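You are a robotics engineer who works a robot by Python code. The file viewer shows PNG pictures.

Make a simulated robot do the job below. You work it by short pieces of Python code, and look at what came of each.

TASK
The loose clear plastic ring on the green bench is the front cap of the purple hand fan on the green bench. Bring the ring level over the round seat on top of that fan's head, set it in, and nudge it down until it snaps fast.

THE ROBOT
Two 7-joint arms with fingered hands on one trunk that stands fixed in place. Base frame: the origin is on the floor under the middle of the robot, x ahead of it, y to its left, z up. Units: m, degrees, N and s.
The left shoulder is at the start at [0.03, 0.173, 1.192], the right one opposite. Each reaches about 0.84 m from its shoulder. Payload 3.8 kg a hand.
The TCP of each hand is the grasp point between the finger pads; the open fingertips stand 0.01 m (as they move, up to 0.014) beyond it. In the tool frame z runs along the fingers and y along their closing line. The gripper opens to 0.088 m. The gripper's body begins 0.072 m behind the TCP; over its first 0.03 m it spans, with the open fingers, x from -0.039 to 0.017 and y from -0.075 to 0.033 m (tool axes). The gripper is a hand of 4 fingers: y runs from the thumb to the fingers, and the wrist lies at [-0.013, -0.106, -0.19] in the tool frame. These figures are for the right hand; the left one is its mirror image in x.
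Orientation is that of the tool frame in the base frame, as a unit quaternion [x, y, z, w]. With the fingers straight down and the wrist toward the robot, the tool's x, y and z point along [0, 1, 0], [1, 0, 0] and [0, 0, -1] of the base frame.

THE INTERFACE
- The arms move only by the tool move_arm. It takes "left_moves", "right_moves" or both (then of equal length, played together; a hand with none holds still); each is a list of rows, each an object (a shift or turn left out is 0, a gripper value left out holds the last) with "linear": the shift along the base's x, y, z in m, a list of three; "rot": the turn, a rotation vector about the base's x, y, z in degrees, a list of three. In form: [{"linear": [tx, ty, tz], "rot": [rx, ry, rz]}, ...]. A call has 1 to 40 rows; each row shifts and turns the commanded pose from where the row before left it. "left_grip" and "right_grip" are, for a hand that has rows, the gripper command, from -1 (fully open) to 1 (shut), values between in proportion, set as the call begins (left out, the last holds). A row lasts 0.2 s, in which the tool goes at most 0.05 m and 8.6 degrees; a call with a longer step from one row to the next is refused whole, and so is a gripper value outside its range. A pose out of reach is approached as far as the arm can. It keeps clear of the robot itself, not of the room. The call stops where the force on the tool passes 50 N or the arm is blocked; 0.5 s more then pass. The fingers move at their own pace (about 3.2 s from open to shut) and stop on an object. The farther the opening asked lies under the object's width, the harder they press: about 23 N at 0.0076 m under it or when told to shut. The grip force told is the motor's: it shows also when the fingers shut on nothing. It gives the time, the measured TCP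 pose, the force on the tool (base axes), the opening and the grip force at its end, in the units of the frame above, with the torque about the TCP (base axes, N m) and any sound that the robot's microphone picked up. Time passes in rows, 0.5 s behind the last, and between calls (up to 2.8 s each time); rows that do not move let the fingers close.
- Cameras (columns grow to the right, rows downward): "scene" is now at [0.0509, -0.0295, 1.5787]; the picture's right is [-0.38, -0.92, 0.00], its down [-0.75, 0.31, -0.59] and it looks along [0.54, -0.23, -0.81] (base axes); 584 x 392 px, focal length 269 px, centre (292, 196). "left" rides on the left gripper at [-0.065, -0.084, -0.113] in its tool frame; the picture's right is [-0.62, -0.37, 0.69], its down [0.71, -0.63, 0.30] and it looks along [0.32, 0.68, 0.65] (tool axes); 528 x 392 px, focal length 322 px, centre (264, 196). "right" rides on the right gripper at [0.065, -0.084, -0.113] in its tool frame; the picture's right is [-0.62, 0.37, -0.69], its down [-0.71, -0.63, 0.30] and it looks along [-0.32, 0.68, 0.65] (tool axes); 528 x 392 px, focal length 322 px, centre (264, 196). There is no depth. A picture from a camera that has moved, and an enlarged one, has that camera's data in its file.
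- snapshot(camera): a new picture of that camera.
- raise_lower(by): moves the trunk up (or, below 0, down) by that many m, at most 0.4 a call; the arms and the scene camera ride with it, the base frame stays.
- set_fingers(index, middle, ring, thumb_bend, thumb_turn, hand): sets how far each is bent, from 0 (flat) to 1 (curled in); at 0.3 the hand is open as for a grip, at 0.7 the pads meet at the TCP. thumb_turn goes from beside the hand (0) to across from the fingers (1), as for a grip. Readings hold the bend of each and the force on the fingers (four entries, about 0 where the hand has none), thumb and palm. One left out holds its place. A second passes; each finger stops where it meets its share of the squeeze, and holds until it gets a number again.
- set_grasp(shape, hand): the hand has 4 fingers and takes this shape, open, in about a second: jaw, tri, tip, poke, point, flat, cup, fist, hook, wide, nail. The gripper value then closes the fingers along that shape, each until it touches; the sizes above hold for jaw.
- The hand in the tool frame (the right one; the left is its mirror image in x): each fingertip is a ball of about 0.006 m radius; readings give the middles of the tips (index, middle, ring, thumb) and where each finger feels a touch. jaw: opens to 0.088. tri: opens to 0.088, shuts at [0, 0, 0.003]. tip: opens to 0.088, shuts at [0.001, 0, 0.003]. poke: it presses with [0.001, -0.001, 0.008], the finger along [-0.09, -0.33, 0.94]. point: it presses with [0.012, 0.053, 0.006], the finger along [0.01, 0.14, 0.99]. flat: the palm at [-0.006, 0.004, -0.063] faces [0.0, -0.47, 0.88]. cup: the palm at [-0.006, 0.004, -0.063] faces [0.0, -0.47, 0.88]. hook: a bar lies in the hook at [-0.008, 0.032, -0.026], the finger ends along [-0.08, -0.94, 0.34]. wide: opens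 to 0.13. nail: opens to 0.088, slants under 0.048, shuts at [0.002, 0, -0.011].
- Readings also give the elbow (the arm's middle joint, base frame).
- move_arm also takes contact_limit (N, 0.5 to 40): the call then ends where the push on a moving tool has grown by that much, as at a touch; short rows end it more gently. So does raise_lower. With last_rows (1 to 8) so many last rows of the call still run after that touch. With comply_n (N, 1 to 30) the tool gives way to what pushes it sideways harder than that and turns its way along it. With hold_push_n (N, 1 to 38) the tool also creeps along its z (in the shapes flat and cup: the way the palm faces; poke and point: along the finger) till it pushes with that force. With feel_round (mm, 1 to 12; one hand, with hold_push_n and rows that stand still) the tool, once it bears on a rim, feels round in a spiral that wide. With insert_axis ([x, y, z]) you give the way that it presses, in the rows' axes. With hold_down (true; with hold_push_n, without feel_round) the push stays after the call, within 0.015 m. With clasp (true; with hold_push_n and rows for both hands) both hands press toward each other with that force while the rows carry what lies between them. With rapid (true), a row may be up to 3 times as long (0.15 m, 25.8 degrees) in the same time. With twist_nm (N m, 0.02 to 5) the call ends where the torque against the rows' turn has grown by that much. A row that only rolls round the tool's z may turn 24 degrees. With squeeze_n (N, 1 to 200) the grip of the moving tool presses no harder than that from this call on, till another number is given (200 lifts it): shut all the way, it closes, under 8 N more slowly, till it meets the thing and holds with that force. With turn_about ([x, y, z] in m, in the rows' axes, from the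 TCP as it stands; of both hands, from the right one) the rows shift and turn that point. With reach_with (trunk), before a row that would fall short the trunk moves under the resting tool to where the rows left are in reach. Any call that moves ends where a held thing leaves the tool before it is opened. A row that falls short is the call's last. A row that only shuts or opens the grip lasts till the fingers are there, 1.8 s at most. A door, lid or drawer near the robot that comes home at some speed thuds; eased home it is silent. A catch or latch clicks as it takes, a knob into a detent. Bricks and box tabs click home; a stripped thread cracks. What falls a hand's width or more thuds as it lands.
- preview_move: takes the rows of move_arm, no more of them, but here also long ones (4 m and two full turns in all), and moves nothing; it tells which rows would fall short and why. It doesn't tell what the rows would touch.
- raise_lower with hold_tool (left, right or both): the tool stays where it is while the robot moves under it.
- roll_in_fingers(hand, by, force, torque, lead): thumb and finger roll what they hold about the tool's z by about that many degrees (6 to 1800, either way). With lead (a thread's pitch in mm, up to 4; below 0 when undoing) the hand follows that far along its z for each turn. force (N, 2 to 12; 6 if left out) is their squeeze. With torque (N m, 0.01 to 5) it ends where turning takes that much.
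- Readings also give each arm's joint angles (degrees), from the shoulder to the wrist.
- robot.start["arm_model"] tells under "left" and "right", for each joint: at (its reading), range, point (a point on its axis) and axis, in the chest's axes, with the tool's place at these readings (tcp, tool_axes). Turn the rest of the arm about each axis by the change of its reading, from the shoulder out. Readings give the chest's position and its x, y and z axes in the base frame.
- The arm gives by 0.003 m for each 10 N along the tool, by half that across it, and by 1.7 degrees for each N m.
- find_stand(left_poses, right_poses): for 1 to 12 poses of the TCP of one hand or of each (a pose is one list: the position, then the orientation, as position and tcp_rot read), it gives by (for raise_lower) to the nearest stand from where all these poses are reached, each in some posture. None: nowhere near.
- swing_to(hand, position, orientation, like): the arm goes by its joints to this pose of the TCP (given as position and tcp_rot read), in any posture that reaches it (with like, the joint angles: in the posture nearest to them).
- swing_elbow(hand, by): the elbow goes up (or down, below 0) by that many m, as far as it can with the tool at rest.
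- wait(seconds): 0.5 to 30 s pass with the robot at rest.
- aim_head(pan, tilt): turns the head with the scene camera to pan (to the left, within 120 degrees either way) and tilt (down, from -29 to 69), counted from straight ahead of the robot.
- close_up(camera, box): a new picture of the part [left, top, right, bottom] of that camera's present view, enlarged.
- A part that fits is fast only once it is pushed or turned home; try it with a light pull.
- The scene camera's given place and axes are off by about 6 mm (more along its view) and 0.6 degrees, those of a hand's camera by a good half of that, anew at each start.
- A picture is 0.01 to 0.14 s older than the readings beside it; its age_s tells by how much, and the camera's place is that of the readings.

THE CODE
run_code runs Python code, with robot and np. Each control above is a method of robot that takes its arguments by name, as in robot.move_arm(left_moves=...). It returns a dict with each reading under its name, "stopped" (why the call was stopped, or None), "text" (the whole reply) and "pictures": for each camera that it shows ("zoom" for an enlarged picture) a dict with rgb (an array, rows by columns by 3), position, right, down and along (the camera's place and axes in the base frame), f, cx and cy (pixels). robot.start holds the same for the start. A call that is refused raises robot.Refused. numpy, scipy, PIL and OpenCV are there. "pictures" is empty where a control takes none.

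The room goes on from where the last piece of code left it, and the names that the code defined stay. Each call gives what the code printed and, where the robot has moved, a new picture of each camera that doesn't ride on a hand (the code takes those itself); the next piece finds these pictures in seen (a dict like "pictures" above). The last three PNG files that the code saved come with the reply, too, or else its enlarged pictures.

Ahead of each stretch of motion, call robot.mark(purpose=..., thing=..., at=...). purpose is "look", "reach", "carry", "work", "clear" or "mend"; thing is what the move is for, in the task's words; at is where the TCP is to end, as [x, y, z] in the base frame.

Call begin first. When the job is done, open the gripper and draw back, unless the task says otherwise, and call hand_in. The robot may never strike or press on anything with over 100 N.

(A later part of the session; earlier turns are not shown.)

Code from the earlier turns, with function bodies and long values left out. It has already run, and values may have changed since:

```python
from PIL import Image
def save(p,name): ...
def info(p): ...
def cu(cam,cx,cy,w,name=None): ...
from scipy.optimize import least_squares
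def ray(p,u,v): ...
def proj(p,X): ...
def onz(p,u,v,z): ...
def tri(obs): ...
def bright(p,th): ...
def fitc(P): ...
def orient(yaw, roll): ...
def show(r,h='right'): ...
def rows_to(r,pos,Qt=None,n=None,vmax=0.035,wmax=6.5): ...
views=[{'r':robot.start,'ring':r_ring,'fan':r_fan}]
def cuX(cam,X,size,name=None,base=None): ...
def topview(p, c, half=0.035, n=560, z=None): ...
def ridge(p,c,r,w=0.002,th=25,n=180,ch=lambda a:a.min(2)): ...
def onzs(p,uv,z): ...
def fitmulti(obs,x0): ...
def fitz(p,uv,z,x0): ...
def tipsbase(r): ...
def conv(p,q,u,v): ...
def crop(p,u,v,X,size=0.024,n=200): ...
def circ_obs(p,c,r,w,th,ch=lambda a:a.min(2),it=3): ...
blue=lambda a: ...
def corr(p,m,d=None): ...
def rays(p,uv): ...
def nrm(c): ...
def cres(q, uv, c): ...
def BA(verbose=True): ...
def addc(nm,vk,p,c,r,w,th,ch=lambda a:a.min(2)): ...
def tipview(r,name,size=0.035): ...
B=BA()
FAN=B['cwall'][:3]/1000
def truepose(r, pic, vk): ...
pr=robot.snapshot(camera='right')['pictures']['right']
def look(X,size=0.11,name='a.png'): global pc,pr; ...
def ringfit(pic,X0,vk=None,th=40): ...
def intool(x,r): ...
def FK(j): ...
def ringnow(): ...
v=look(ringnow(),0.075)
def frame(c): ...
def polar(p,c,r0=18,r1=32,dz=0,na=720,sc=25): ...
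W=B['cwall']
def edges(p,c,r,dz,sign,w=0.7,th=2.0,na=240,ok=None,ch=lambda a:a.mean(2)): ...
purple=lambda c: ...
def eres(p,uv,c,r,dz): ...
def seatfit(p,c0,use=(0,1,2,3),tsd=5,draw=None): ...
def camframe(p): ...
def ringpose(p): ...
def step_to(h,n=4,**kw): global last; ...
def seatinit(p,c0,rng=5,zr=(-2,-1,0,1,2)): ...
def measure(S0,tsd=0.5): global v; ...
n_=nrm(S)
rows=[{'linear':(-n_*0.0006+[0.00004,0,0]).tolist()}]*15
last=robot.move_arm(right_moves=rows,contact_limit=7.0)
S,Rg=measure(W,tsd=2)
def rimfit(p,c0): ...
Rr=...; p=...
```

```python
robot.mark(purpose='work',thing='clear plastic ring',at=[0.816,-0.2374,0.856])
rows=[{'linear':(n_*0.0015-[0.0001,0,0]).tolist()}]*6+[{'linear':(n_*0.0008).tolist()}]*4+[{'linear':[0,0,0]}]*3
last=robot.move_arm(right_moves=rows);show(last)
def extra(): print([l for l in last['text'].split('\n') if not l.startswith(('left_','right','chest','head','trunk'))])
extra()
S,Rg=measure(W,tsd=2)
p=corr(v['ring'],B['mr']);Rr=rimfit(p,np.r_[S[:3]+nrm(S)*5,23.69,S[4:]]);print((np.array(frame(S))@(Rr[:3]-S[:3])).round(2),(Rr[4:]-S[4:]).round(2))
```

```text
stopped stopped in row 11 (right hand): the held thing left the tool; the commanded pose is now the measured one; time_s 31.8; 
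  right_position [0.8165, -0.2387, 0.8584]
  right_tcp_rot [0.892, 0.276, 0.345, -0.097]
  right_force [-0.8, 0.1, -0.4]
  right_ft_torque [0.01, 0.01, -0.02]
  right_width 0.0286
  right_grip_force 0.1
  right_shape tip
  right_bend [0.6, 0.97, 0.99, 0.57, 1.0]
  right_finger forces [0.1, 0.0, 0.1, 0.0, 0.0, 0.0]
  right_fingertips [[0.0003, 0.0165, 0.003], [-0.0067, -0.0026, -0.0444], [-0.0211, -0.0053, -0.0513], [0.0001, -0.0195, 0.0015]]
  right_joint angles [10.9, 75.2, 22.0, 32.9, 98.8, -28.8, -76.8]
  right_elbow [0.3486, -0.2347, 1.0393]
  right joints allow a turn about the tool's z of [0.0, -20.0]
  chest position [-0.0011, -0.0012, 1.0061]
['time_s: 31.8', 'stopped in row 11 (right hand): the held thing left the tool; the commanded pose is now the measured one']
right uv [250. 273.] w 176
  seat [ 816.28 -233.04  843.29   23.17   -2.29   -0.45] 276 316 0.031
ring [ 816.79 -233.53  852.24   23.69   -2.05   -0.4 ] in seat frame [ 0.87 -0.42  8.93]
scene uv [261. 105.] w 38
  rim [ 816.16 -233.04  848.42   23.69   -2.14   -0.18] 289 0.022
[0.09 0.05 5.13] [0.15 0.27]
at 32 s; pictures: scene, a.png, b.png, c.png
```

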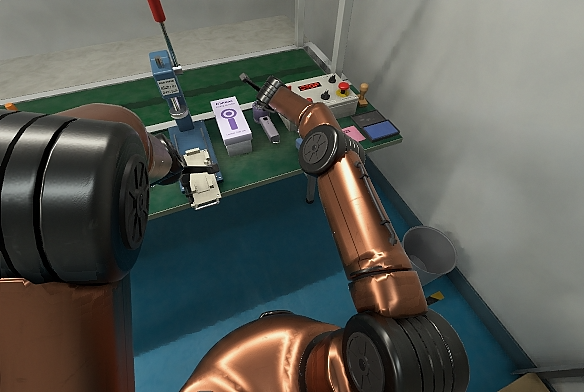

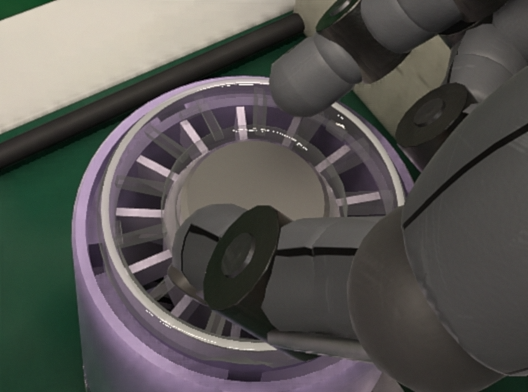

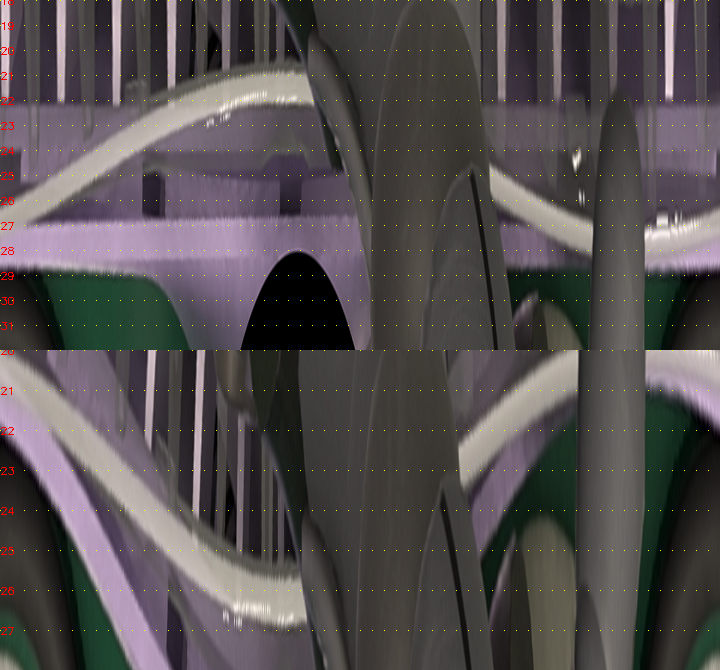

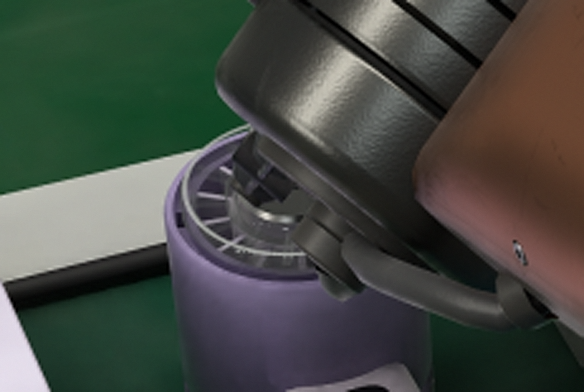

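```python
D=np.array([-0.15,-0.03,0.11]);P=np.array([[0,0,0],[0,0,0.07],[-0.06,-0.012,0.10],D])
n=12;t=np.linspace(0,1,n+1);t=0.3*(2*t-t**2)+0.7*(3*t**2-2*t**3)
path=sum(np.outer(k*(1-t)**(3-i)*t**i,P[i]) for i,k in enumerate((1,3,3,1)))
rows=[{'linear':d.tolist()} for d in np.diff(path,axis=0)]
pv=robot.preview_move(right_moves=rows)['text'];print(pv)
assert pv.startswith('every row')
robot.mark(purpose='clear',thing='clear plastic ring',at=(np.array(last['right_position'])+D).tolist())
last=robot.move_arm(right_moves=rows,right_grip=-1);show(last);extra()
v=look(FAN,0.09);p=corr(v['ring'],B['mr'])
S=seatfit(p,seatinit(p,W),tsd=1);Rr=rimfit(p,np.r_[S[:3]+nrm(S)*5,23.69,S[4:]]);print((np.array(frame(S))@(Rr[:3]-S[:3])).round(2),(Rr[4:]-S[4:]).round(2))
save(pr,'r.png')
sc=cuX('scene',[0.76,-0.24,0.81],0.36,'c.png')
```

```text
every row is in reach
right fingertips at the last pose, as now bent (base frame): [[0.673, -0.274, 0.965], [0.637, -0.284, 0.992], [0.624, -0.289, 0.987], [0.661, -0.259, 0.965]]
stopped None; time_s 35.4; 
  right_position [0.6651, -0.2684, 0.9668]
  right_tcp_rot [0.892, 0.276, 0.345, -0.096]
  right_force [0.5, 0.6, 0.5]
  right_ft_torque [0.06, 0.03, 0.0]
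  right_width 0.0826
  right_grip_force 0.2
  right_shape tip
  right_bend [0.31, 0.93, 0.95, 0.33, 0.97]
  right_finger forces [0.0, 0.0, 0.1, 0.0, 0.0, 0.0]
  right_fingertips [[0.0003, 0.0493, 0.0022], [-0.0066, -0.0029, -0.0398], [-0.0213, -0.0058, -0.0455], [0.0001, -0.0501, 0.0003]]
  right_joint angles [16.0, 32.6, 14.5, 93.1, 74.6, -24.9, -35.6]
  right_elbow [0.2274, -0.3047, 1.228]
  right joints allow a turn about the tool's z of [90.0, -150.0]
  chest position [-0.0011, -0.0012, 1.0061]
['time_s: 35.4']
right uv [127. 236.] w 96
  seat [ 815.63 -233.75  842.7    23.17   -2.22   -0.06] 552 632 0.036
  rim [ 815.25 -233.72  848.14   23.69   -2.1    -0.08] 359 0.033
[-0.17  0.04  5.45] [ 0.12 -0.02]
scene uv [269. 120.] w 107
at 35 s; pictures: scene, a.png, r.png, c.png
```

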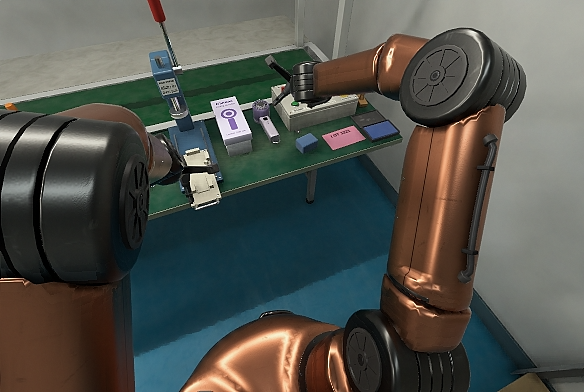

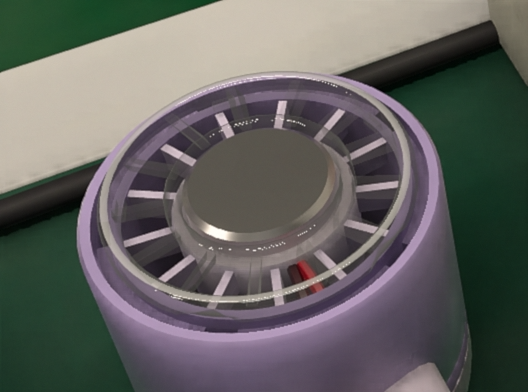

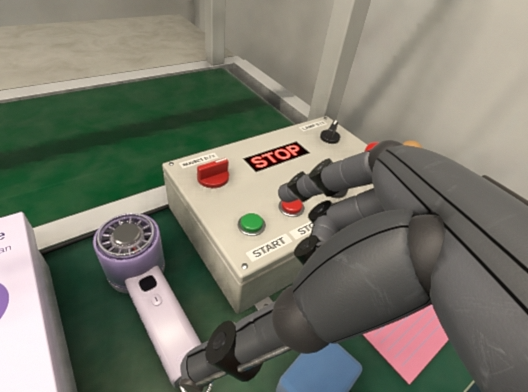

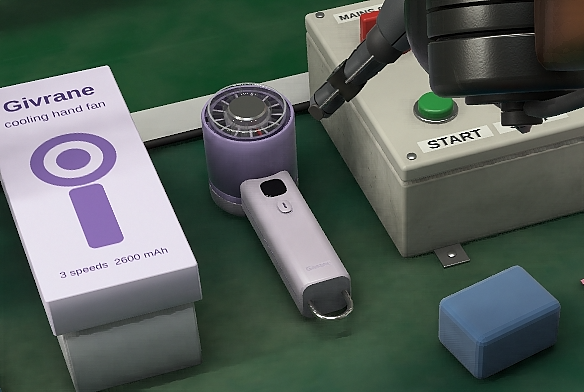

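Request:
hand_in()

```text
Handed in.
```

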